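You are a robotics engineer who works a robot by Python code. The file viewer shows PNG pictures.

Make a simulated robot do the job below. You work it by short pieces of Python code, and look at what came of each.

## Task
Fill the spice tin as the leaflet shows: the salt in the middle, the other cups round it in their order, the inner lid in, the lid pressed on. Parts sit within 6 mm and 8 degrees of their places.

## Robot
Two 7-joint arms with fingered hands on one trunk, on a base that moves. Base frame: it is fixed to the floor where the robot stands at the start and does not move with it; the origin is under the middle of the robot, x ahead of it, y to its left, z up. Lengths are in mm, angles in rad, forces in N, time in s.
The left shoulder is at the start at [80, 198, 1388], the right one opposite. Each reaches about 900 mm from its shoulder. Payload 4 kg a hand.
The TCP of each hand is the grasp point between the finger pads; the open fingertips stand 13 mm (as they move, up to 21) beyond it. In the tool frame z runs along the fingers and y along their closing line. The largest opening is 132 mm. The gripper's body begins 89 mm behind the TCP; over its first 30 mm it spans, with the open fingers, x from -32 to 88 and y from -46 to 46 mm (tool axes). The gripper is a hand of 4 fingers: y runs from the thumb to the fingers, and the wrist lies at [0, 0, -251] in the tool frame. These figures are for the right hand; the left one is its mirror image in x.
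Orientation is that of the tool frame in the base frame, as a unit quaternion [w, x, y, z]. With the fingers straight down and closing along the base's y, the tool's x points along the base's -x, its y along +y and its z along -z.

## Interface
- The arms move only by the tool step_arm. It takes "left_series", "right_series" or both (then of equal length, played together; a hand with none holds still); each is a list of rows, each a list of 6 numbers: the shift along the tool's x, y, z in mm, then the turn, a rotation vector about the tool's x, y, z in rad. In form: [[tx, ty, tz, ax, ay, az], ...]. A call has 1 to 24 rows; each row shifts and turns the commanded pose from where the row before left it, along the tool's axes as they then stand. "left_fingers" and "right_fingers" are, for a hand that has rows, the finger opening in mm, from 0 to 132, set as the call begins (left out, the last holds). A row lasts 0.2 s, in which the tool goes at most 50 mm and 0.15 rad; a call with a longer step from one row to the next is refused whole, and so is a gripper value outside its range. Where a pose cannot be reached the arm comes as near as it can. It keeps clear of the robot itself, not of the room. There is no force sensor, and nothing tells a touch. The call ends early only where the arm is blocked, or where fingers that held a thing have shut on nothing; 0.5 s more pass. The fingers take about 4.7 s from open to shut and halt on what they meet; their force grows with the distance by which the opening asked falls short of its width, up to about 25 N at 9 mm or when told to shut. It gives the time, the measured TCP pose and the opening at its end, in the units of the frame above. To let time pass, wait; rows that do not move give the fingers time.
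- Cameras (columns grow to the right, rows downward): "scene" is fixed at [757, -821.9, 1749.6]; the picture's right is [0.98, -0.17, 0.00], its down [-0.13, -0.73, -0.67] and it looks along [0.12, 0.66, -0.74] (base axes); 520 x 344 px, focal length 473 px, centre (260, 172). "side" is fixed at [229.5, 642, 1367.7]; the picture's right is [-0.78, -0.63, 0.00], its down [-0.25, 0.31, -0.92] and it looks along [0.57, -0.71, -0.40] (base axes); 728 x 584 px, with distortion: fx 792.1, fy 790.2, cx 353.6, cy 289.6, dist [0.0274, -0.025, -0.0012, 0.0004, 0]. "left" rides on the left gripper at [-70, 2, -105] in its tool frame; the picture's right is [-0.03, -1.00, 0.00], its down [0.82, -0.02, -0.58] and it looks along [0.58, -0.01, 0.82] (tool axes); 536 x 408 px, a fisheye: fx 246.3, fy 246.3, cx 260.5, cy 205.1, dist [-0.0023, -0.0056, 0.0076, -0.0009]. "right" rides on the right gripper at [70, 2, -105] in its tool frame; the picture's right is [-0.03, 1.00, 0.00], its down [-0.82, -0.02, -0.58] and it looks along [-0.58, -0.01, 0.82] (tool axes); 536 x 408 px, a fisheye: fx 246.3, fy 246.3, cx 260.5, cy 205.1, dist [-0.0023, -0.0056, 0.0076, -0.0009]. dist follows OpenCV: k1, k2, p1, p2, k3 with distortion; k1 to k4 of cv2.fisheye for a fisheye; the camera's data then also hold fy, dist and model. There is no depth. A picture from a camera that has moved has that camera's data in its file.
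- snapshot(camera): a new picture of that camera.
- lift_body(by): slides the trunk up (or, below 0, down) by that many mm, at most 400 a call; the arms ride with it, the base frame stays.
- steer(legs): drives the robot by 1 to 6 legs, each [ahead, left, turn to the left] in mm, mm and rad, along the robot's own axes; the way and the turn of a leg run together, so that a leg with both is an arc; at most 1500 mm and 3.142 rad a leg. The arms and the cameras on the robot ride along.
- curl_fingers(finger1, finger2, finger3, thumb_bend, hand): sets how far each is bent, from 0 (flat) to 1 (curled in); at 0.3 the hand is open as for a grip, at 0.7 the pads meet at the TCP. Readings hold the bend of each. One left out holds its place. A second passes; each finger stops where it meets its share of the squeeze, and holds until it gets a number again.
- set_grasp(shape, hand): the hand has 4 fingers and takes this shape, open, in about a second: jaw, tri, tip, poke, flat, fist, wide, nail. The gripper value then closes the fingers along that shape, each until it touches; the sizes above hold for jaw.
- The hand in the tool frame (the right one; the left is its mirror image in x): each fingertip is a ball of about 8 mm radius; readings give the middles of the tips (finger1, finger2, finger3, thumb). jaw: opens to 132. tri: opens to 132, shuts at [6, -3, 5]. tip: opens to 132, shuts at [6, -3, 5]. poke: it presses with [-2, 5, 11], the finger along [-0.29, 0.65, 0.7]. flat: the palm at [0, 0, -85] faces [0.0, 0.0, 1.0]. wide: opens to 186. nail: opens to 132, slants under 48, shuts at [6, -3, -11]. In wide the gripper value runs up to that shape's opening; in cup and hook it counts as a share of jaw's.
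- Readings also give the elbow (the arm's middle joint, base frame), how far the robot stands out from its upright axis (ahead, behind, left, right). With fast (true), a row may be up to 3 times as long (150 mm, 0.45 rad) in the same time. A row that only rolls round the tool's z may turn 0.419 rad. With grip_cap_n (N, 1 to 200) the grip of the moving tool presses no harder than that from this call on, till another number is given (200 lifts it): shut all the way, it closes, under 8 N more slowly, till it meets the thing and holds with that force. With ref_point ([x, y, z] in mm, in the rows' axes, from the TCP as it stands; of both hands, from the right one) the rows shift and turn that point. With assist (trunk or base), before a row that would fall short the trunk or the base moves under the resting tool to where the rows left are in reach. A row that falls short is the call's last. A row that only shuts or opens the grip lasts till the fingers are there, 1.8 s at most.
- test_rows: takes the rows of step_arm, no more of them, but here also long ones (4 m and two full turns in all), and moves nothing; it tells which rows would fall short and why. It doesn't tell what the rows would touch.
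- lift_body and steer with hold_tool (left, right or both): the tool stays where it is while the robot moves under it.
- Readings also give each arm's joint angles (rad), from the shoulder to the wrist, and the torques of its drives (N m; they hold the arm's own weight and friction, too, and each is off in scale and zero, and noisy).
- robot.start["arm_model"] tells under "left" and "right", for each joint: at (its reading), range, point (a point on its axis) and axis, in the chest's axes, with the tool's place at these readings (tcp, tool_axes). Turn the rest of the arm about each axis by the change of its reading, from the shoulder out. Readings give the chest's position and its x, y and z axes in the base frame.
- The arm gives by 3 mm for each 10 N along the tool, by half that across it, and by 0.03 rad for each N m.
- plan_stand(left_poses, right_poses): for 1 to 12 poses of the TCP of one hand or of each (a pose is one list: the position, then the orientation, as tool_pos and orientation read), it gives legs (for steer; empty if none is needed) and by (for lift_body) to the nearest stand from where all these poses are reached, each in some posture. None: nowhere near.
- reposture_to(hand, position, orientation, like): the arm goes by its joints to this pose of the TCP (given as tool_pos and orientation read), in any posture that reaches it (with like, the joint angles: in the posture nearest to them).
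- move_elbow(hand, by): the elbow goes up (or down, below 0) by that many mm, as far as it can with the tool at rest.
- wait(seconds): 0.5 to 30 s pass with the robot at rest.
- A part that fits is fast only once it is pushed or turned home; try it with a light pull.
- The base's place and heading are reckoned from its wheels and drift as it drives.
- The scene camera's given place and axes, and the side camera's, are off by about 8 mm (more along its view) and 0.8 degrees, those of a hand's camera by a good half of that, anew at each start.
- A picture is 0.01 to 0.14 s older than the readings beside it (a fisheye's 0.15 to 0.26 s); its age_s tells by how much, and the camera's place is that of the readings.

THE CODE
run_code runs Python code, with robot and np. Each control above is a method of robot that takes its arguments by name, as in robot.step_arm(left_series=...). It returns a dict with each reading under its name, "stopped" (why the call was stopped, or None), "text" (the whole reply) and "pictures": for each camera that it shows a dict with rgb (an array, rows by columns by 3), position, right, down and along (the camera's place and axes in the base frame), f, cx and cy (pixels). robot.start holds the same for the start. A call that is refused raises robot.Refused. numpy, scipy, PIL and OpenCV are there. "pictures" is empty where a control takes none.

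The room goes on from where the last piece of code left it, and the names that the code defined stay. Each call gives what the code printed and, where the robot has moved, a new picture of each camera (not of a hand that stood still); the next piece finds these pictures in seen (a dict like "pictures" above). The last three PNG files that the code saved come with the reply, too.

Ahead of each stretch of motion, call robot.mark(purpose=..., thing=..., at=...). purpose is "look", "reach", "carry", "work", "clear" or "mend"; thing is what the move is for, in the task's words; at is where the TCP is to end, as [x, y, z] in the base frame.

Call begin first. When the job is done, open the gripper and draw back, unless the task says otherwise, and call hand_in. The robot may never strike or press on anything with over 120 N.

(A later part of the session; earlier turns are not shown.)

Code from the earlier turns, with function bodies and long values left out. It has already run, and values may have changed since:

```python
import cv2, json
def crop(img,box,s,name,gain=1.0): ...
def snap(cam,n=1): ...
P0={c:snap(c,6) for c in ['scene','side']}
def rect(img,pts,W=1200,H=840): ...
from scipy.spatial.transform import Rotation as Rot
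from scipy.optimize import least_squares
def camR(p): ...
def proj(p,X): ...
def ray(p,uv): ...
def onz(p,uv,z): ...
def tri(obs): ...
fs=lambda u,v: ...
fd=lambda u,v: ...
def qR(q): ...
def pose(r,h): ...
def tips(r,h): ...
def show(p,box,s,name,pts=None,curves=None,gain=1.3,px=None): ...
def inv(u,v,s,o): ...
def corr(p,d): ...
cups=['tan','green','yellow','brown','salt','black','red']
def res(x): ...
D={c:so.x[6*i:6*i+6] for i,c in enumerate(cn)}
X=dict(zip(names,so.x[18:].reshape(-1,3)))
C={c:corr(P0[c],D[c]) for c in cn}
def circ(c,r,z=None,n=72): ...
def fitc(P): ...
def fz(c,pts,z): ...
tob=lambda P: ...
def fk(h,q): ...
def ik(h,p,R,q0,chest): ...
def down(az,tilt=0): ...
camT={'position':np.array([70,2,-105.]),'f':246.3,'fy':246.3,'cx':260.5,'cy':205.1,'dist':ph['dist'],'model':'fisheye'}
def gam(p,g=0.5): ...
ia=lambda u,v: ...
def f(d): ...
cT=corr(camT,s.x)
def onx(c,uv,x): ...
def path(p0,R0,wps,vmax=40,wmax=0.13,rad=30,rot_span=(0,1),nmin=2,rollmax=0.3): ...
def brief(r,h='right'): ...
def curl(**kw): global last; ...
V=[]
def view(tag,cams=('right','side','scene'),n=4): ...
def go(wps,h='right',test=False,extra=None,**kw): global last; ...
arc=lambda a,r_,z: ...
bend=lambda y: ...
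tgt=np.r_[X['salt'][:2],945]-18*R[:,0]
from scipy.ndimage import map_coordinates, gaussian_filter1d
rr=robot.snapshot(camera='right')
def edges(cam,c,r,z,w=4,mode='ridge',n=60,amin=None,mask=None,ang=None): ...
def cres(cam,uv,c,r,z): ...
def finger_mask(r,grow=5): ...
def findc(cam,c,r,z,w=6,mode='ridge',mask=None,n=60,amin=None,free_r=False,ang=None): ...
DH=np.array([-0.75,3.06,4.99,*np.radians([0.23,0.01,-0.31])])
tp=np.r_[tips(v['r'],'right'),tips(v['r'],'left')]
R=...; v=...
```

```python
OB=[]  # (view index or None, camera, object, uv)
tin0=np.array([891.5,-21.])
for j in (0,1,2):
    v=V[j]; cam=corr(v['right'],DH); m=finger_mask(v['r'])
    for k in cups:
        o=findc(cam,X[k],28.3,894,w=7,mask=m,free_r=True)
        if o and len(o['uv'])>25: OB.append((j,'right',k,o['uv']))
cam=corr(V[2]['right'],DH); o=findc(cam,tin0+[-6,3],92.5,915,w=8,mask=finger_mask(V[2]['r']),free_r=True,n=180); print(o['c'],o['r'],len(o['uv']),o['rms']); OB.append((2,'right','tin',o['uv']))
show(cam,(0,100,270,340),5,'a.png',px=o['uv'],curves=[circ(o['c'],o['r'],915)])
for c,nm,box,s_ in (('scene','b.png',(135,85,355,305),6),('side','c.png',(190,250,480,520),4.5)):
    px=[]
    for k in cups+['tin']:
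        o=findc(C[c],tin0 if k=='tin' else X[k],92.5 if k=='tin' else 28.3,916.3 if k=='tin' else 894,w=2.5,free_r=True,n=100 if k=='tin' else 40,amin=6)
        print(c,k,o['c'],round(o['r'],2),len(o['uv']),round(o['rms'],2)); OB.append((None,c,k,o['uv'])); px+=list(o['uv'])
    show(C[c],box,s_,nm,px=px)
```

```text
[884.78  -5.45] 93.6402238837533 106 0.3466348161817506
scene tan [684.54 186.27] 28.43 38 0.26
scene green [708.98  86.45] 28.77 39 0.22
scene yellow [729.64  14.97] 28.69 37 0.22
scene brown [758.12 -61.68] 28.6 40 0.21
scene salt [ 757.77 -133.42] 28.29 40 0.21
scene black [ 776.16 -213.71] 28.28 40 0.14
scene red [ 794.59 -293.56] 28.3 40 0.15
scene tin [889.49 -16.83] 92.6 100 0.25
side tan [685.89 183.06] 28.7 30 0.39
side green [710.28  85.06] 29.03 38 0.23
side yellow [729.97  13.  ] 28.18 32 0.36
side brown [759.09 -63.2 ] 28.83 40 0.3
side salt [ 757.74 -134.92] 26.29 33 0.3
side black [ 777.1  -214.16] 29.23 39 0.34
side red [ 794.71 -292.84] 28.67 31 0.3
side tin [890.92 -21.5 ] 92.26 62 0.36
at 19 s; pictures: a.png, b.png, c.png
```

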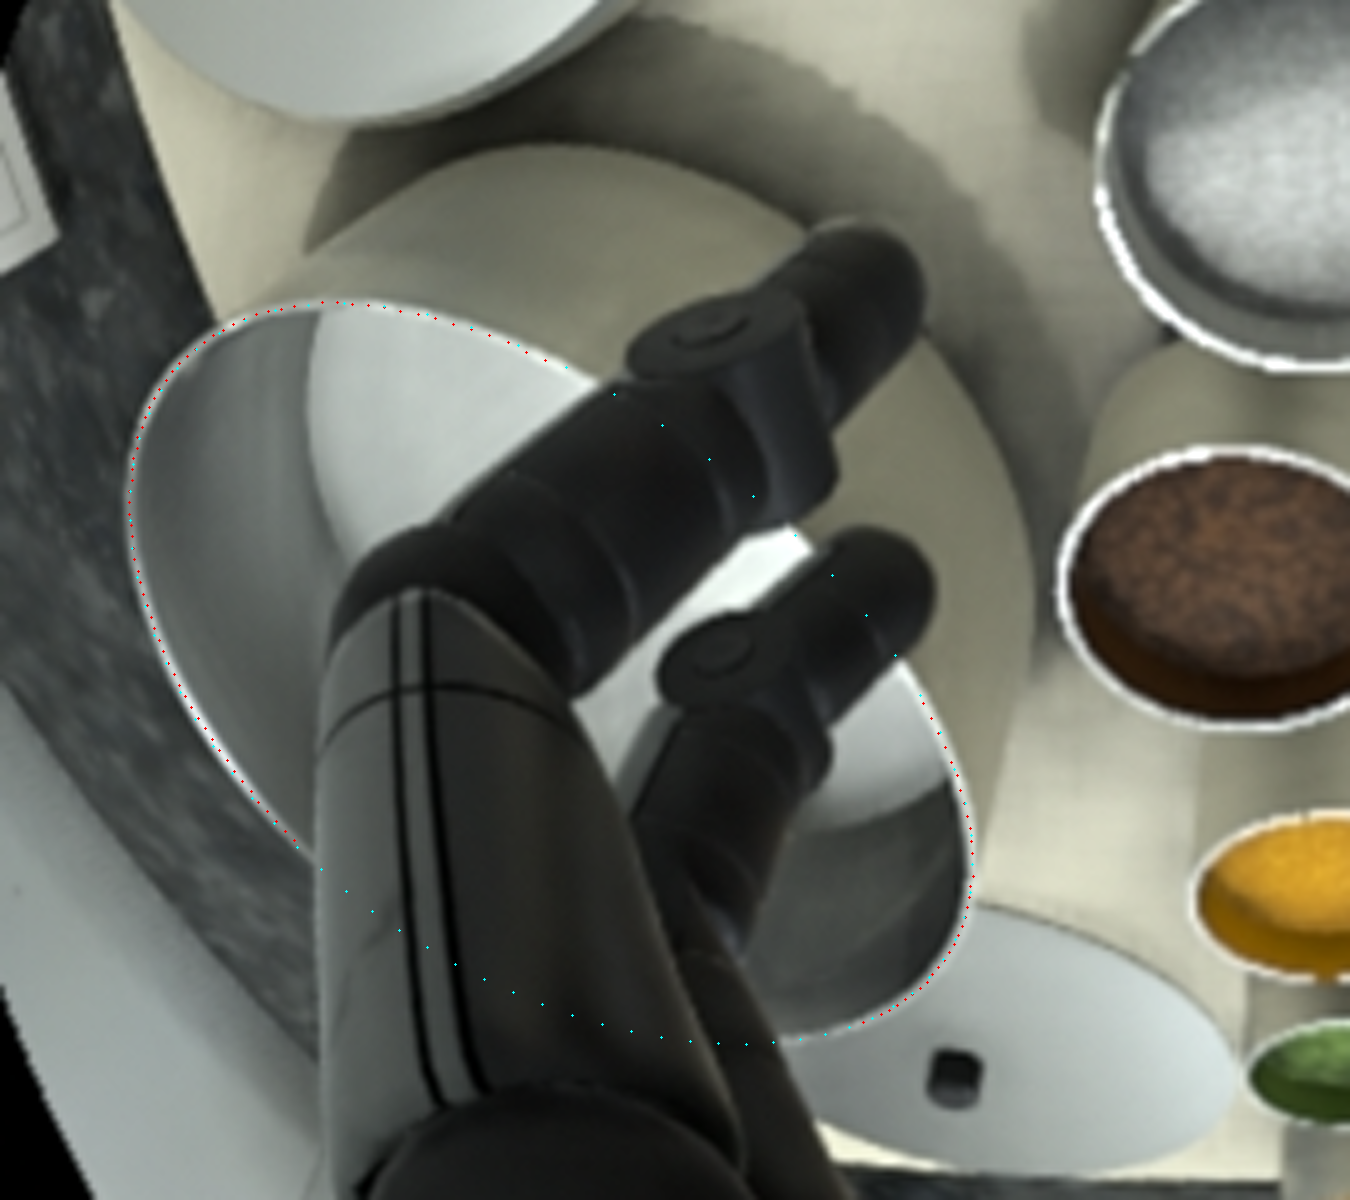

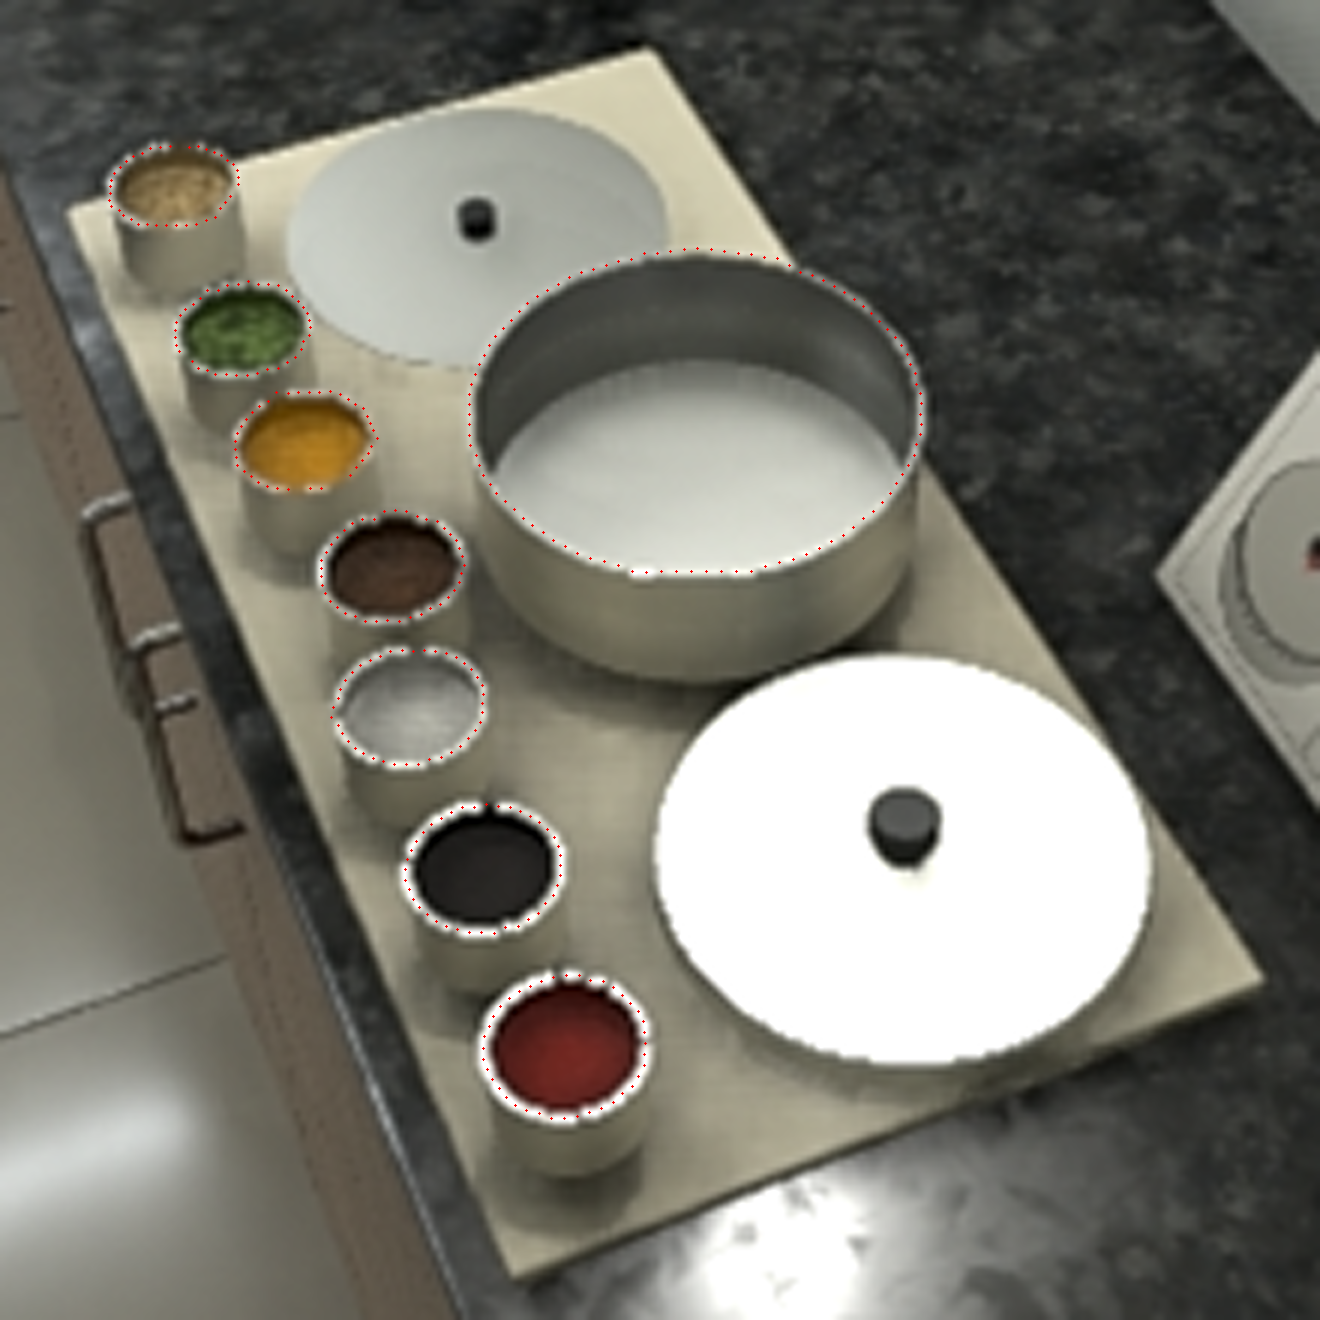

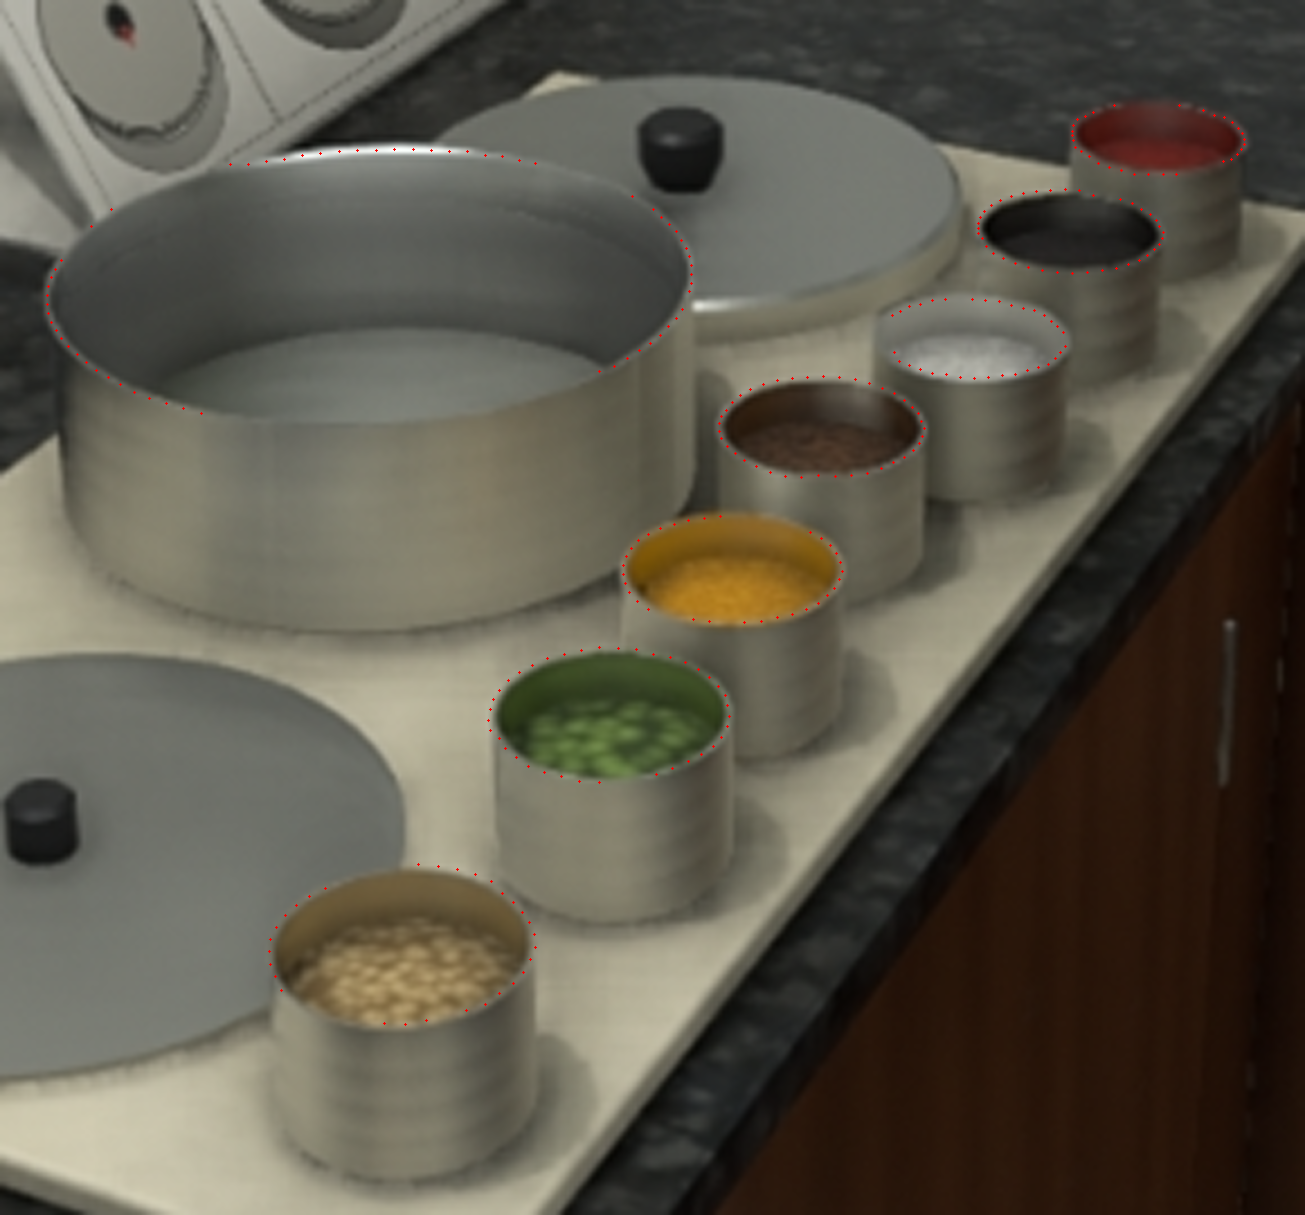

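```python
p2=snap('right',2); print(p2['age_s'],V[2]['right']['age_s'],V[2]['right']['sd'],np.abs(p2['rgb']-V[2]['right']['rgb']).mean(),p2['position'],V[2]['right']['position'])
last=robot.wait(seconds=0.5); brief(last)
v=view('over salt, settled'); p2=v['right']; print(p2['age_s'],np.abs(p2['rgb']-V[2]['right']['rgb']).mean(),p2['position'])
cam=corr(p2,DH); m=finger_mask(last)
for k in cups:
    o=findc(cam,X[k],28.3,894,w=7,mask=m,free_r=True)
    if o: print(k,o['c']-X[k][:2],round(o['r'],2),len(o['uv']),round(o['rms'],2))
```

```text
0.242 0.242 2.1131158 3.057223 [ 768.9 -183.6 1049.7] [ 768.9 -183.6 1049.7]
t 19.5 stop None pos [ 756.  -117.3  943.8] az 283.1 lean [-0.05 -0.25] q [-0.229, -0.572, 1.318, 1.107, 2.262, 2.353, -0.874] chest z 1387.1
   tips [[18.0, 44.5, 4.9], [-19.0, 50.9, 4.5], [-17.7, -50.7, 5.7], [17.8, -44.3, 5.2]] [0.48, 0.44, 0.44, 0.48]
0.219 8.095567 [ 770.1 -184.  1049.1]
tan [-3.63  6.54] 28.45 49 0.32
green [-3.04  6.42] 28.63 58 0.18
yellow [-2.33  5.84] 28.56 59 0.16
brown [-1.93  5.83] 28.52 60 0.16
salt [-1.54  5.32] 28.56 56 0.22
black [-1.75  5.64] 28.5 32 0.1
at 20 s; pictures: scene, side
```

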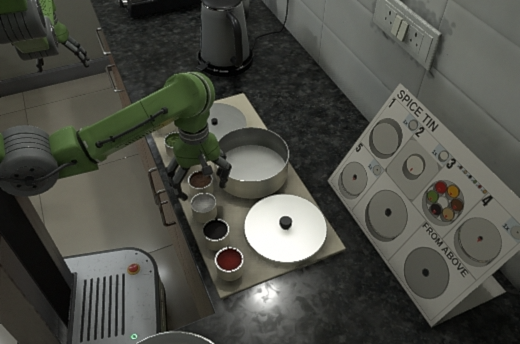

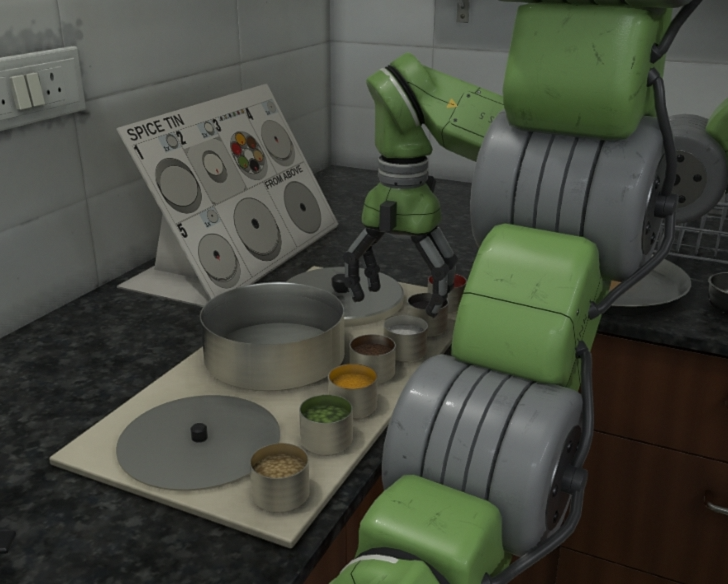

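```python
OB=[o for o in OB if o[0] in (None,1) and not(o[1]=='side' and o[2]=='salt')]
v=V[3]; cam=corr(v['right'],DH); m=finger_mask(v['r'])
for k in cups:
    o=findc(cam,X[k]+[-2,5,0],28.3,894,w=5,mask=m,free_r=True)
    if o and len(o['uv'])>25: OB.append((3,'right',k,o['uv']))
o=findc(cam,tin0+[-3,7],92.5,915,w=6,mask=m,free_r=True,n=180); print(o['c'],o['r'],len(o['uv']),o['rms']); OB.append((3,'right','tin',o['uv']))
# fingertip silhouettes in the hand camera
def tipedge(img,t,c,a0,a1,rad=8):
    d=t-c['position']; L=np.linalg.norm(d); d/=L; e1=np.array([0,1.,0])-d*d[1]; e1/=np.linalg.norm(e1); e2=np.cross(e1,d)
    if e2[0]<0: e2=-e2
    g=np.asarray(img,np.float32).mean(2); out=[]; s=np.arange(-5,5.01,0.1); q0=proj(c,t)[0]
    for a in np.radians(np.linspace(a0,a1,14)):
        q=proj(c,t+rad*(-np.sign(t[1])*e1*np.cos(a)+e2*np.sin(a)))[0]; mm=(q-q0)/np.linalg.norm(q-q0)
        e=np.gradient(gaussian_filter1d(map_coordinates(g,[q[1]+s*mm[1],q[0]+s*mm[0]],order=1),6)); i=e.argmax()
        if e[i]>0.7: out.append(q+s[i]*mm)
    return np.array(out)
TE=[];px=[]
for t in [(18,44.3,5),(18,-44.3,5),(-18,50.3,5),(-18,-50.3,5)]:
    t=np.array(t,float); e=tipedge(v['right']['rgb'],t,cT,-30,80); TE.append((t,e)); px+=list(e)
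for t in [(18,74,5),(-18,74,5),(18,-74,5)]:
    t=np.array(t,float); e=tipedge(np.repeat(P0['right']['rgb'][:,:,:1],3,2),t,cT,-10,90)
    if len(e)>5: TE.append((t,e))
show(gam(v['right'],0.7),(130,120,400,260),5,'a.png',px=px)
def toolcam(p,R,c):
    q=dict(c); q['position']=p+R@c['position']; q['right'],q['down'],q['along']=camR(c)@R.T; return q
# the picture's camera pose is a second reading of the tool pose: average the two
def rel(v):
    p,R=pose(v['r'],'right'); return (v['right']['position']-p)@R, camR(v['right'])@R
def vpose(v):
    rs=[rel(u) for u in V]; t=np.mean([a for a,b in rs],0); M=Rot.from_matrix([b for a,b in rs]).mean().as_matrix()
    p,R=pose(v['r'],'right'); R2=camR(v['right']).T@M; Rm=Rot.from_matrix([R,R2]).mean().as_matrix()
    return (p+v['right']['position']-Rm@t)/2,Rm
TF=[(3,'side',3,inv(298,518,6,(325,200))),(3,'side',2,inv(203,578,6,(325,200))),(3,'side',1,inv(643,665,6,(325,200))),(3,'scene',0,inv(293,672,10,(155,130))),(3,'scene',3,inv(672,549,10,(155,130))),
    (0,'side',3,inv(1208,166,3.5,(170,190)))]
W={k:X[k][:2]+[-1,3] for k in cups}; W['tin']=tin0+[-2,5]
G=dict(zc=894.,rc=28.5,zt=915.,rt=92.5); DH0=DH.copy(); PD={}
def ba(sp=0.6,sr=0.12,verbose=True):
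    global DH,cT,D,PD
    ks=sorted({o[2] for o in OB}); js=sorted({o[0] for o in OB if o[0] is not None}|{t[0] for t in TF}); vp={j:vpose(V[j]) for j in js}
    x0=np.r_[DH,D['scene'],D['side'],list(G.values()),np.ravel([W[k] for k in ks]),np.ravel([PD.get(j,np.zeros(6)) for j in js])]
    def un(x):
        w=dict(zip(ks,x[22:22+2*len(ks)].reshape(-1,2))); pd=dict(zip(js,x[22+2*len(ks):].reshape(-1,6))); return w,pd
    def f(x):
        w,pd=un(x); ct=corr(camT,x[:6]); cs={'scene':corr(P0['scene'],x[6:12]),'side':corr(P0['side'],x[12:18])}; zc,rc,zt,rt=x[18:22]
        ps={j:(vp[j][0]+pd[j][:3],Rot.from_rotvec(pd[j][3:]).as_matrix()@vp[j][1]) for j in js}; hc={j:toolcam(*ps[j],ct) for j in js}; r=[]
        for j,c,k,uv in OB:
            r.append(cres(hc[j] if c=='right' else cs[c],uv[::2],w[k],*((rt,zt) if k[:3]=='tin' else (rc,zc)))/(0.5 if c=='right' else 1.0))
        for t,e in TE:
            d=ray(ct,e); u=t-ct['position']; r.append((np.linalg.norm(np.cross(d,u),axis=1)-8)/0.5)
        for j,c,i,uv in TF: r.append((proj(cs[c],ps[j][0]+ps[j][1]@np.array(V[j]['r']['right_fingertips'][i]))[0]-uv)/0.7)
        r+=[x[:3]/5,x[3:6]/0.008,x[6:9]/10,x[9:12]/0.012,x[12:15]/10,x[15:18]/0.012]
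        for j in js: r+=[pd[j][:3]/sp,pd[j][3:]/np.radians(sr)]
        return np.concatenate(r)
    s=least_squares(f,x0,x_scale='jac',loss='soft_l1',f_scale=2,max_nfev=12); w,PD=un(s.x); W.update(w)
    DH=s.x[:6]; D['scene']=s.x[6:12]; D['side']=s.x[12:18]; cT=corr(camT,DH); G.update(zip(G,s.x[18:22]))
    if verbose:
        sg=np.sqrt(np.diag(np.linalg.inv(s.jac.T@s.jac)))
        print('cost',s.cost,len(s.fun),'cam',cT['position'],np.degrees(DH[3:]),sg[:3],{k:round(float(a),2) for k,a in G.items()},sg[18:22]); print({k:W[k].round(1).tolist() for k in ks})
        for j in js: print(j,PD[j][:3],np.degrees(PD[j][3:]))
    return s
s=ba()
for t,e in TE: print(t,np.linalg.norm(np.cross(ray(cT,e),t-cT['position']),axis=1))
```

```text
[890.45  -9.3 ] 94.75836821345844 108 0.18753786117305804
cost 84.30997453131236 796 cam [  64.93    2.09 -100.73] [ 0.35  0.17 -0.36] [0.3  0.27 0.21] {'zc': 893.2, 'rc': 28.45, 'zt': 917.21, 'rt': 92.23} [0.76 0.11 0.8  0.39]
{'black': [774.0, -211.6], 'brown': [755.4, -60.3], 'green': [705.8, 87.6], 'red': [792.8, -291.3], 'salt': [755.3, -131.9], 'tan': [680.9, 186.4], 'tin': [886.3, -16.7], 'yellow': [726.3, 15.7]}
0 [-0.37 -0.17 -0.03] [ 0.    0.   -0.01]
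1 [ 1.21  0.87 -0.44] [ 0.09  0.02 -0.01]
3 [-0.53 -0.62  0.5 ] [ 0.13  0.   -0.03]
[18.  44.3  5. ] [7.37 7.37 7.43 8.82 8.43 8.48 8.53 8.82 9.24 9.85 7.93 8.22 9.42 8.19]
[ 18.  -44.3   5. ] [7.72 7.78 7.91 8.02 8.11 8.27 8.26 8.32 8.35 8.26 8.19 8.   7.68]
[-18.   50.3   5. ] [7.61 7.71 7.58 7.57 7.67 7.77 7.69 7.65 7.67 7.61 7.65 7.61 7.56 7.6 ]
[-18.  -50.3   5. ] [7.82 7.91 7.98 8.03 8.06 8.01 8.   7.91 7.9  7.93 7.82 7.74 7.69 7.67]
[18. 74.  5.] [8.09 8.07 8.1  8.02 8.04 8.04 7.93 7.91 7.78 7.69 7.73 7.66 7.68 7.68]
[-18.  74.   5.] [8.39 8.29 8.3  8.18 8.06 7.5 ]
[ 18. -74.   5.] [8.01 8.07 8.06 7.98 8.04 8.02 7.99 8.03 8.05 8.04 8.06 8.   7.87 7.93]
at 20 s; pictures: a.png
```

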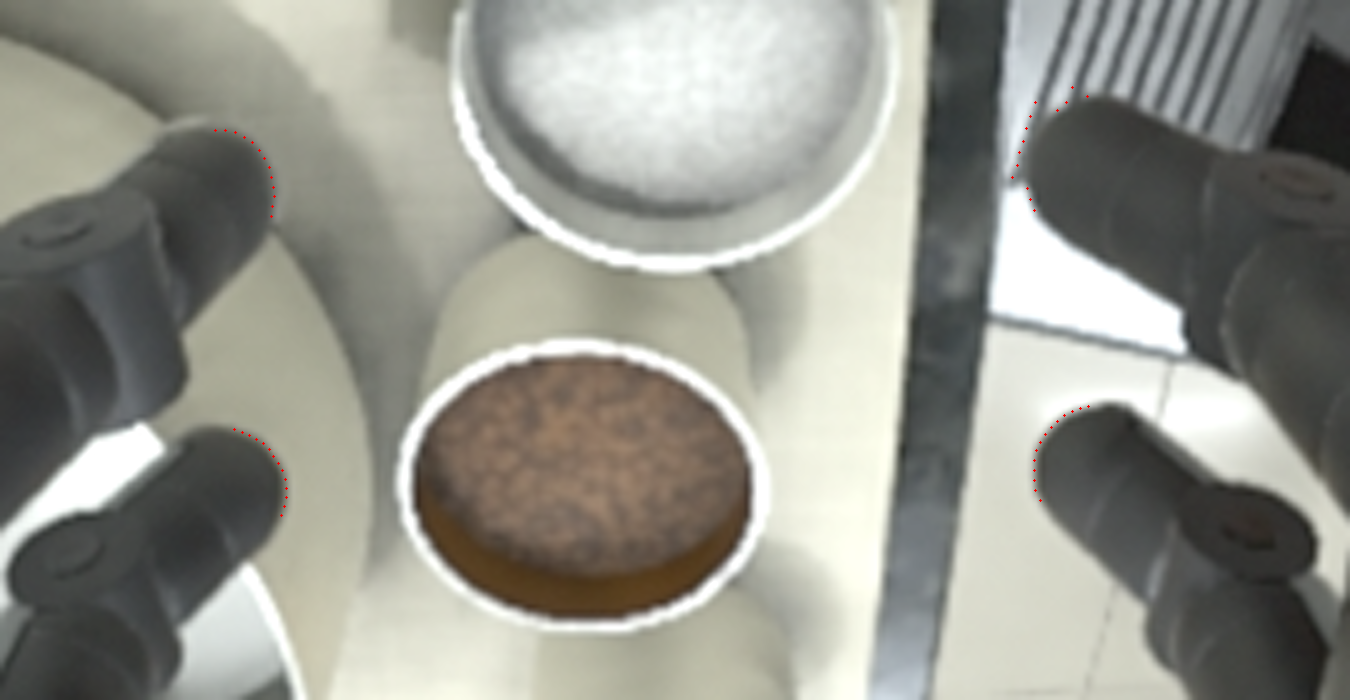

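```python
TE[0]=(TE[0][0],TE[0][1][[0,1,2,10]])
s=ba(verbose=False)
def hcam(v): return toolcam(*vpose(v),cT)
def look(tag,cams=('right','side','scene')):
    global last
    last=robot.wait(seconds=0.5); return view(tag,cams)
def cur(): return vpose(V[-1]) if V[-1]['r'] is last else pose(last,'right')
def go(wps,h='right',test=False,extra=None,**kw):
    global last
    p,R=cur() if h=='right' else pose(last,h); rows=path(p,R,wps,**kw)
    tr=rows if len(rows)<=24 else path(p,R,wps,**{**kw,'vmax':200,'wmax':1,'nmin':24})
    t=robot.test_rows(**{h+'_series':tr.tolist()})['text']
    if test: print(len(rows),t); return
    if not t.startswith('every row'): raise RuntimeError(t)
    for i in range(0,len(rows),24):
        last=robot.step_arm(**{h+'_series':rows[i:i+24].tolist()},**(extra or {}))
        if last['stopped'] or 'short' in last['text'] or 'blocked' in last['text']: brief(last,h); raise RuntimeError(last['text'])
    brief(last,h); e=pose(last,h)[0]-np.array(wps[-1][0]); print('   rows',len(rows),'err',e)
    if np.linalg.norm(e)>8: raise RuntimeError('off target')
    return last
def local(v,ks,w=4,name=None,store=False):
    cam=hcam(v); m=finger_mask(v['r'],3); p,R=vpose(v); out={}; px=[]; cu=[]
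    for k in ks:
        r_,z=(G['rt'],G['zt']) if k[:3]=='tin' else (G['rc'],G['zc'])
        o=findc(cam,W[k],r_,z,w=w,mask=m,n=180 if k[:3]=='tin' else 60)
        if not o or len(o['uv'])<15: print(k,'not found'); continue
        s=least_squares(lambda x:cres(cam,o['uv'],x,r_,x[2]),np.r_[o['c'],z],loss='cauchy',f_scale=0.4); o['c3']=s.x; out[k]=o; px+=list(o['uv']); cu.append(circ(o['c'],r_,z,24))
        print(k,o['c'],'d',o['c']-W[k],'free z',s.x,'in tool',(np.r_[o['c'],z]-p)@R,(s.x-p)@R,len(o['uv']),round(o['rms'],2))
        if store and len(o['uv'])>=25: OB.append(([i for i,u in enumerate(V) if u is v][0],'right',k,o['uv']))
    if name: show(gam(cam,0.7),(0,0,536,380),2.5,name,px=px or None,gain=1.15)
    return out
o=local(V[-1],['salt'])
R=down(283.1); tgt=np.r_[o['salt']['c'],G['zc']-1]-18*R[:,0]
robot.mark(purpose='reach',thing='salt cup',at=tgt.tolist())
go([(tgt,R)],vmax=15)
v=look('at salt'); print(vpose(v)[0]-tgt)
o=local(v,['salt','brown','yellow','green','tin'],name='a.png',store=True)
```

```text
Traceback (most recent call last):
  File "code24", line 33, in <module>
    o=local(V[-1],['salt'])
  File "code24", line 26, in local
    o=findc(cam,W[k],r_,z,w=w,mask=m,n=180 if k[:3]=='tin' else 60)
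  File "code19", line 40, in findc
    uv=edges(cam,c,r,z,ww,mode,n,amin,mask,ang)
  File "code19", line 11, in edges
    img=np.asarray(cam['rgb'],np.float32); g=img.mean(2); H,W=g.shape; s=np.arange(-w-3,w+3.01,0.1); out=[]
                   ~~~^^^^^^^
KeyError: 'rgb'
at 20 s; pictures: none, as the robot has not moved
```

```python
def hcam(v):
    c=toolcam(*vpose(v),cT); c['rgb']=v['right']['rgb']; return c
o=local(V[-1],['salt'])
assert np.linalg.norm(o['salt']['c']-W['salt'])<3
R=down(283.1); tgt=np.r_[o['salt']['c'],G['zc']-1]-18*R[:,0]
robot.mark(purpose='reach',thing='salt cup',at=tgt.tolist())
go([(tgt,R)],vmax=15)
v=look('at salt'); print(vpose(v)[0]-tgt)
o=local(v,['salt','brown','yellow','green','tin'],name='a.png',store=True)
```

```text
salt [ 755.97 -131.62] d [0.63 0.27] free z [ 755.94 -131.31  892.3 ] in tool [13.59  3.47 50.57] [13.28  3.42 51.43] 57 0.32
t 21.0 stop None pos [ 750.8 -112.4  894.8] az 283.1 lean [0.72 0.16] q [-0.243, -0.557, 1.187, 1.112, 2.398, 2.145, -0.724] chest z 1387.0
   tips [[18.0, 44.5, 4.9], [-19.0, 50.9, 4.5], [-17.7, -50.7, 5.7], [19.0, -44.8, 4.9]] [0.48, 0.44, 0.44, 0.48]
   rows 5 err [-1.09  1.69  2.64]
[-0.51  0.99  2.89]
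salt not found
brown [755.31 -59.97] d [-0.02  0.31] free z [755.3  -59.73 892.9 ] in tool [-50.91 -15.67   1.97] [-51.15 -15.71   2.23] 60 0.21
yellow [726.08  15.51] d [-0.04 -0.17] free z [726.    15.9  892.92] in tool [-131.02   -4.05    1.49] [-131.42   -4.05    1.72] 60 0.2
green [705.53  87.19] d [ 0.1  -0.44] free z [705.88  85.62 893.82] in tool [-205.47   -0.04    1.15] [-203.87   -0.04    0.5 ] 57 0.32
tin [886.16 -16.01] d [-0.02  0.54] free z [886.59 -15.3  916.39] in tool [ -64.44 -153.41  -19.77] [ -65.04 -153.98  -19.04] 60 0.36
at 21 s; pictures: scene, right, side, a.png
```

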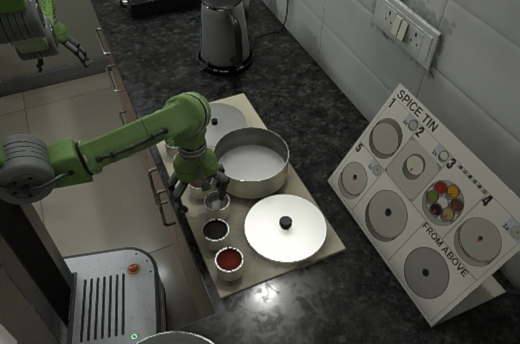

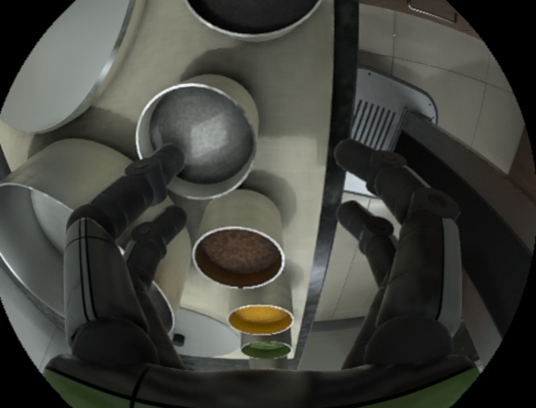

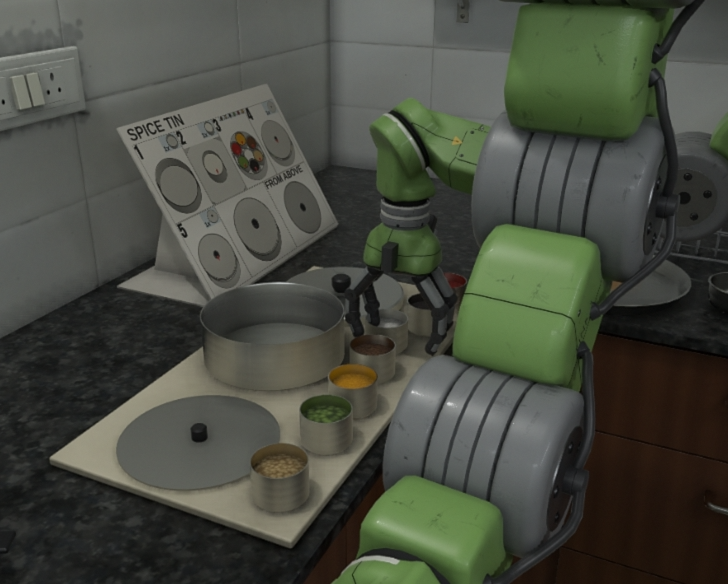

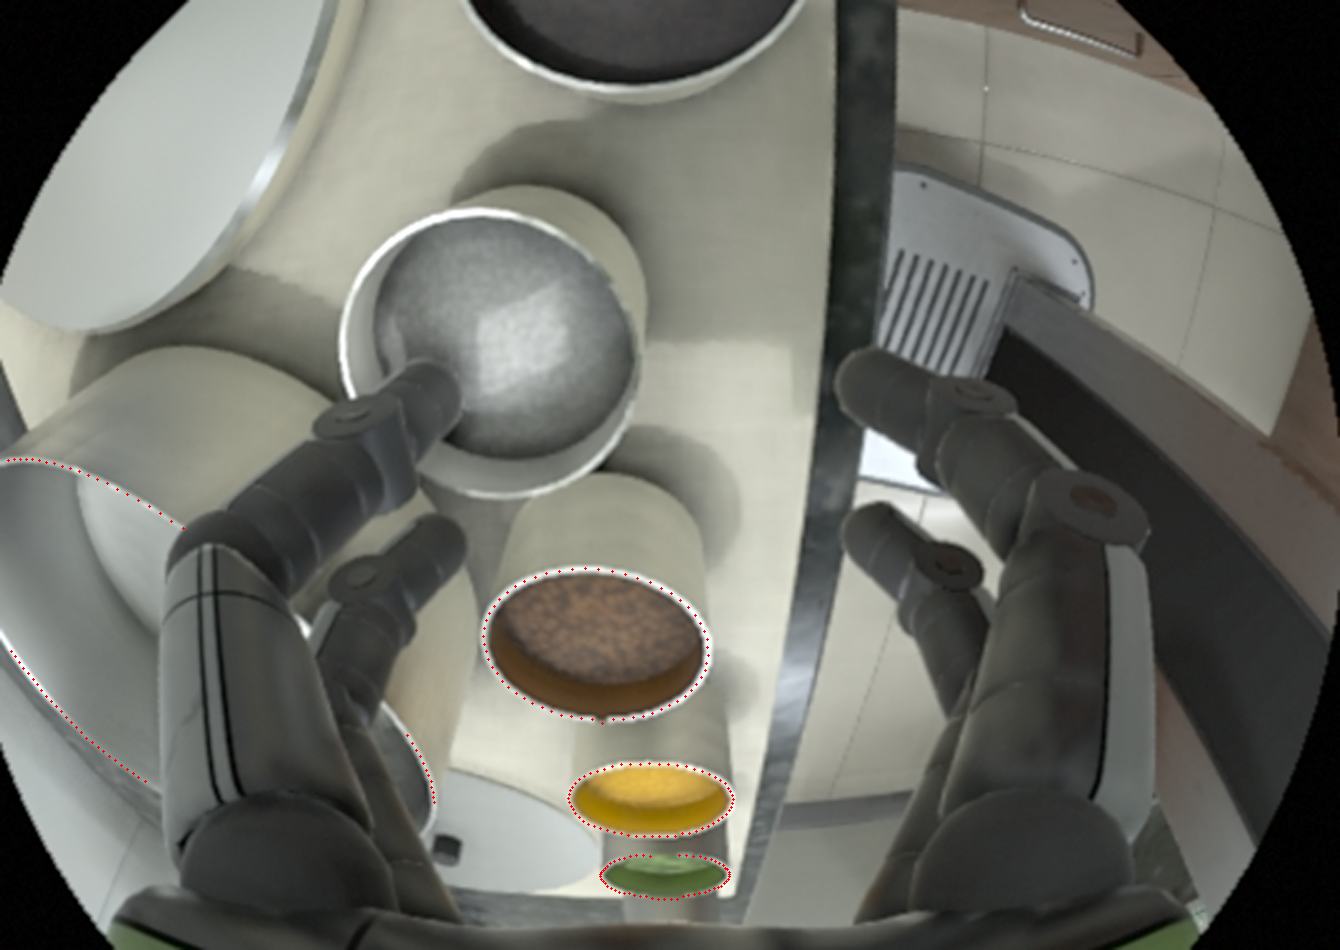

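```python
v=V[-1]; cam=hcam(v); p,R=vpose(v)
uv=np.array([inv(a,b,2.5,(0,0)) for a,b in [(343,345),(375,262),(430,220),(490,211),(560,234),(620,295),(641,360),(615,440),(560,485),(500,497),(440,484)]])
def fit3(cam,uv,c0,r):
    def f(x):
        n=np.r_[x[3:5],1]; n/=np.linalg.norm(n); d=ray(cam,uv); t=((x[:3]-cam['position'])@n)/(d@n); P=cam['position']+d*t[:,None]
        return np.linalg.norm(P-x[:3],axis=1)-r
    s=least_squares(f,np.r_[c0,0,0],loss='cauchy',f_scale=0.3); return s.x[:3],np.degrees(np.arctan(s.x[3:])),float(np.std(s.fun))
c=fitc(onz(cam,uv,G['zc'])); print(c, fit3(cam,uv,np.r_[c[:2],893],G['rc']))
o=findc(cam,c,c[2],G['zc'],w=3,mask=finger_mask(last,3),free_r=True); print(o['c'],o['r'],o['rms'],fit3(cam,o['uv'],np.r_[c[:2],893],G['rc']))
cu=[circ(o['c'],28.45,G['zc'],36),circ(o['c'],29,852.5,36)]
show(gam(cam,0.7),(110,50,290,220),7,'a.png',curves=cu)
show(gam(corr(v['side'],D['side']),0.6),(325,260,465,385),9,'b.png',tips(last,'right'),curves=cu)
show(gam(corr(v['scene'],D['scene']),0.6),(160,160,250,250),11,'c.png',tips(last,'right'),curves=cu)
print(last['text'])
```

```text
[ 786.25 -131.3    28.59    0.18] (array([ 786.26, -131.54,  893.64]), array([ 0.21, -0.16]), 0.19434336933696916)
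[ 786.65 -131.35] 28.490835975341007 0.18930293389756722 (array([ 786.56, -131.47,  893.55]), array([0.28, 0.74]), 0.06789668854641598)
time_s: 21.5
left_tool_pos: [354.0, 603.5, 818.1]
left_orientation: [-0.003, 0.708, -0.707, 0.001]
left_grip_width: 132.0
left_shape: jaw
left_bend: [0.3, 0.3, 0.3, 0.3]
left_fingertips: [[-17.9, 74.6, 5.1], [18.6, 74.3, 5.0], [18.0, -74.6, 5.0], [-18.2, -73.8, 5.3]]
left_joint angles: [1.71, -0.096, 0.651, 1.051, 2.508, 1.957, -2.351]
left_joint torques: [1.25, 8.09, 14.4, 3.99, -0.22, 0.01, -0.05]
left_elbow: [396.8, 298.6, 1094.1]
right_tool_pos: [750.8, -112.5, 895.0]
right_orientation: [-0.005, 0.782, -0.623, 0.006]
right_grip_width: 73.6
right_shape: fingers
right_bend: [0.48, 0.44, 0.44, 0.46]
right_fingertips: [[18.0, 44.5, 4.9], [-19.0, 50.9, 4.5], [-17.7, -50.7, 5.7], [17.5, -43.9, 6.3]]
right_joint angles: [-0.243, -0.56, 1.187, 1.117, 2.398, 2.143, -0.723]
right_joint torques: [-1.62, 4.59, 8.72, 4.75, 0.2, 0.14, 0.0]
right_elbow: [449.7, -191.6, 1126.6]
trunk travel left (down, up): [-795.0, 45.0]
robot x, y, heading: [334.8, 0.0, 0.0]
stands out: [495.0, 275.0, 699.0, 283.0]
chest position: [331.9, 0.4, 1387.0]
chest axes: [[1.0, 0.0029, 0.0002], [-0.0029, 1.0, -0.0011], [-0.0002, 0.0011, 1.0]]
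at 21 s; pictures: a.png, b.png, c.png
```

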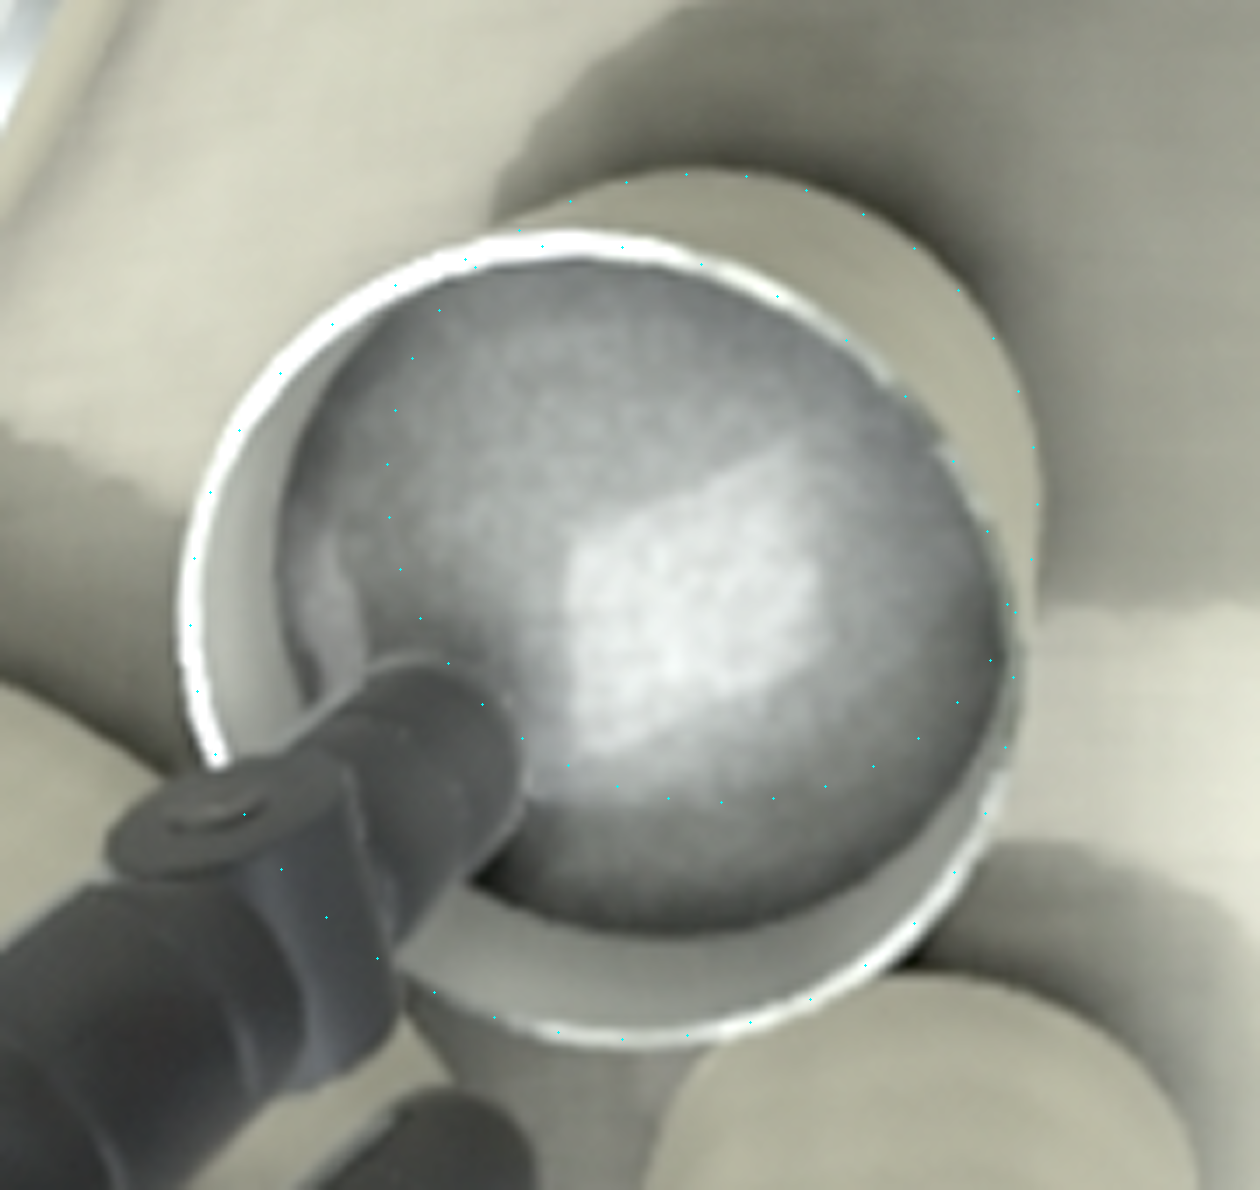

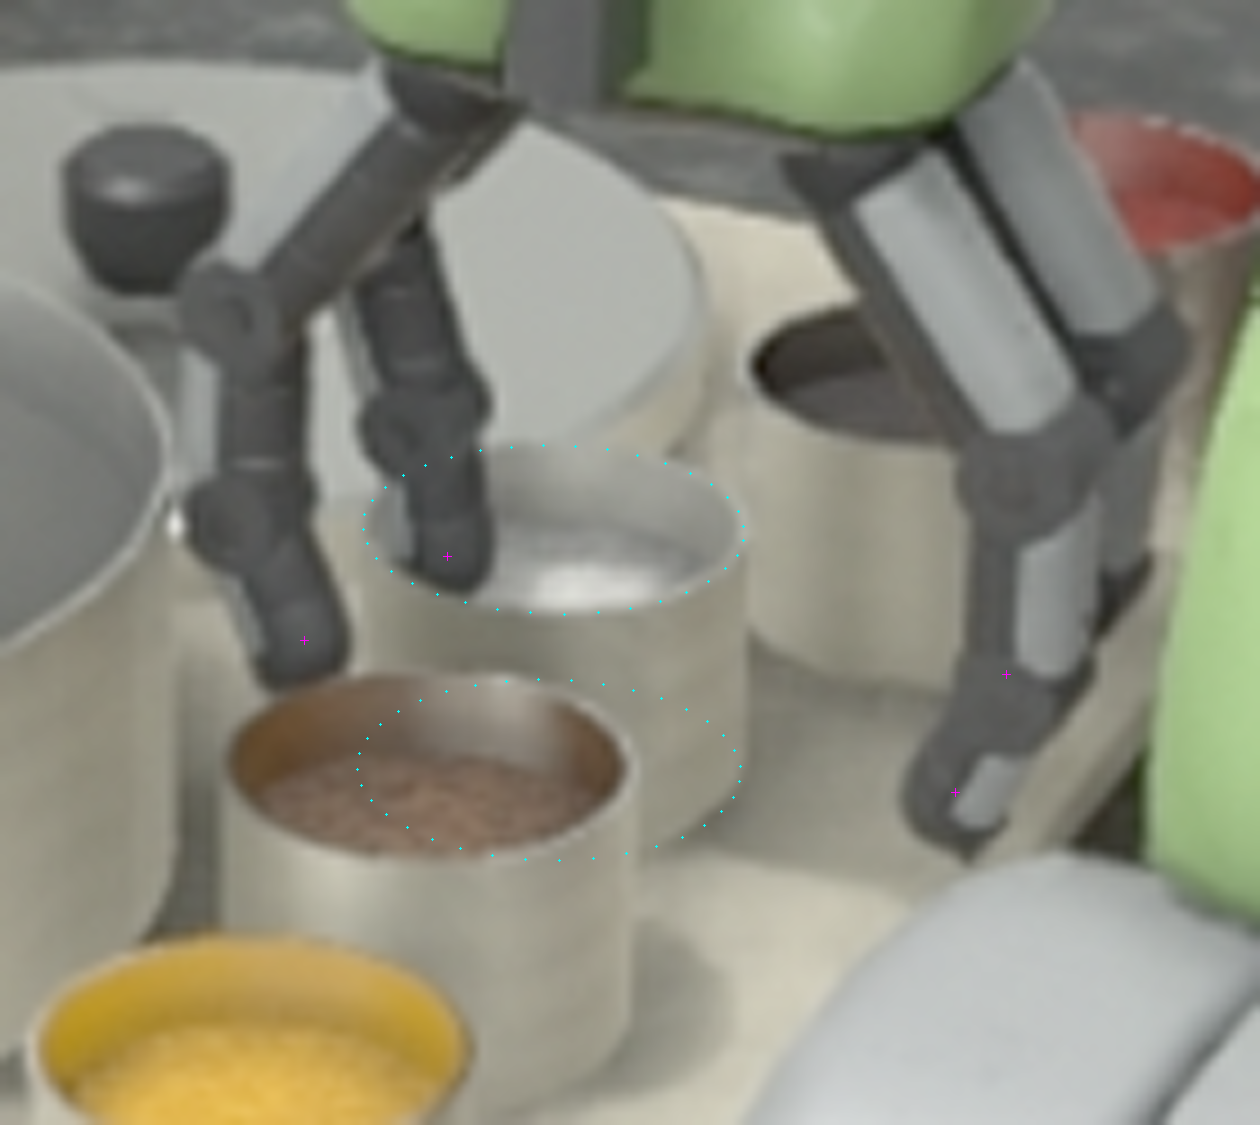

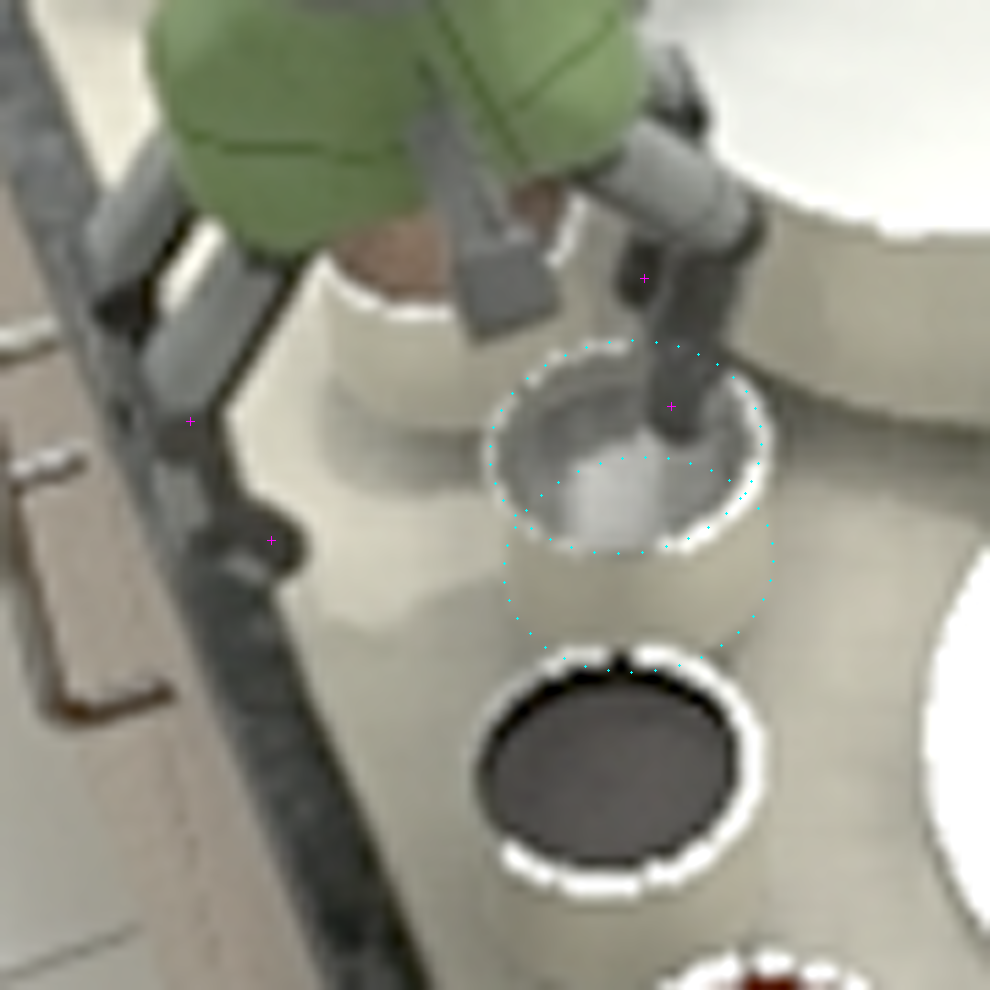

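```python
OB=[(j,c,'salt0' if k=='salt' else k,uv) for j,c,k,uv in OB]; W['salt0']=W['salt'].copy(); W['salt']=np.array([786.6,-131.4])
def lift(by):
    global last
    p0=pose(last,'right')[0]; t0=last['time_s']; last=robot.lift_body(by=float(by)); brief(last); print('   lifted',pose(last,'right')[0]-p0,'in',round(last['time_s']-t0,1),last['trunk travel left (down, up)'])
    if last['stopped']: raise RuntimeError(last['text'])
p,R=cur()
robot.mark(purpose='mend',thing='salt cup',at=(p+[0,0,40]).tolist())
lift(40)
v=view('stale'); V.pop(); o=local(v,['salt','brown','yellow'])
v=look('out of salt')
o=local(v,['salt','black','brown','yellow','green','tan','tin'],name='a.png',store=True)
```

```text
t 22.6 stop None pos [ 749.7 -111.9  931. ] az 283.1 lean [0.21 0.27] q [-0.241, -0.553, 1.18, 1.11, 2.398, 2.15, -0.73] chest z 1425.1
   tips [[18.0, 44.5, 4.9], [-19.0, 50.9, 4.5], [-17.7, -50.7, 5.7], [18.6, -44.4, 5.0]] [0.48, 0.44, 0.44, 0.47]
   lifted [-1.1  0.6 36. ] in 1.1 [-835.0, 5.0]
salt [ 786.52 -131.13] d [-0.08  0.27] free z [ 786.95 -130.87  891.6 ] in tool [ 26.16 -30.79  38.04] [ 26.01 -31.26  39.6 ] 47 0.56
brown [755.82 -60.58] d [ 0.49 -0.3 ] free z [755.81 -59.48 891.61] in tool [-49.51 -16.85  38.14] [-50.58 -17.08  39.69] 60 0.39
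yellow [726.77  14.5 ] d [ 0.65 -1.18] free z [726.48  16.01 891.99] in tool [-129.22   -5.54   38.25] [-130.74   -5.6    39.42] 60 0.24
salt [ 785.85 -130.84] d [-0.75  0.56] free z [ 785.94 -130.69  892.62] in tool [ 25.72 -30.41  38.52] [ 25.6  -30.53  39.07] 49 0.23
black [ 773.66 -210.9 ] d [-0.48  0.75] free z [ 773.69 -210.89  892.17] in tool [100.95  -0.43  38.22] [100.95  -0.46  39.21] 26 0.16
brown [754.79 -59.66] d [-0.54  0.62] free z [754.78 -59.41 892.82] in tool [-50.64 -16.25  38.63] [-50.88 -16.3   38.98] 60 0.19
yellow [725.49  16.28] d [-0.62  0.6 ] free z [725.47  16.4  893.06] in tool [-131.24   -4.89   38.77] [-131.36   -4.9    38.87] 56 0.16
green [704.71  88.3 ] d [-0.72  0.68] free z [705.03  86.89 893.92] in tool [-206.09   -0.94   38.92] [-204.64   -0.93   38.16] 56 0.27
tan [679.75 187.2 ] d [-0.63  0.84] free z [679.12 189.94 892.07] in tool [-308.08    1.01   39.15] [-310.87    1.     40.24] 50 0.3
tin [885.42 -15.94] d [-0.76  0.6 ] free z [885.74 -15.57 916.37] in tool [ -63.73 -153.49   15.32] [ -64.01 -153.88   16.07] 96 0.43
at 23 s; pictures: scene, right, left, side, a.png
```

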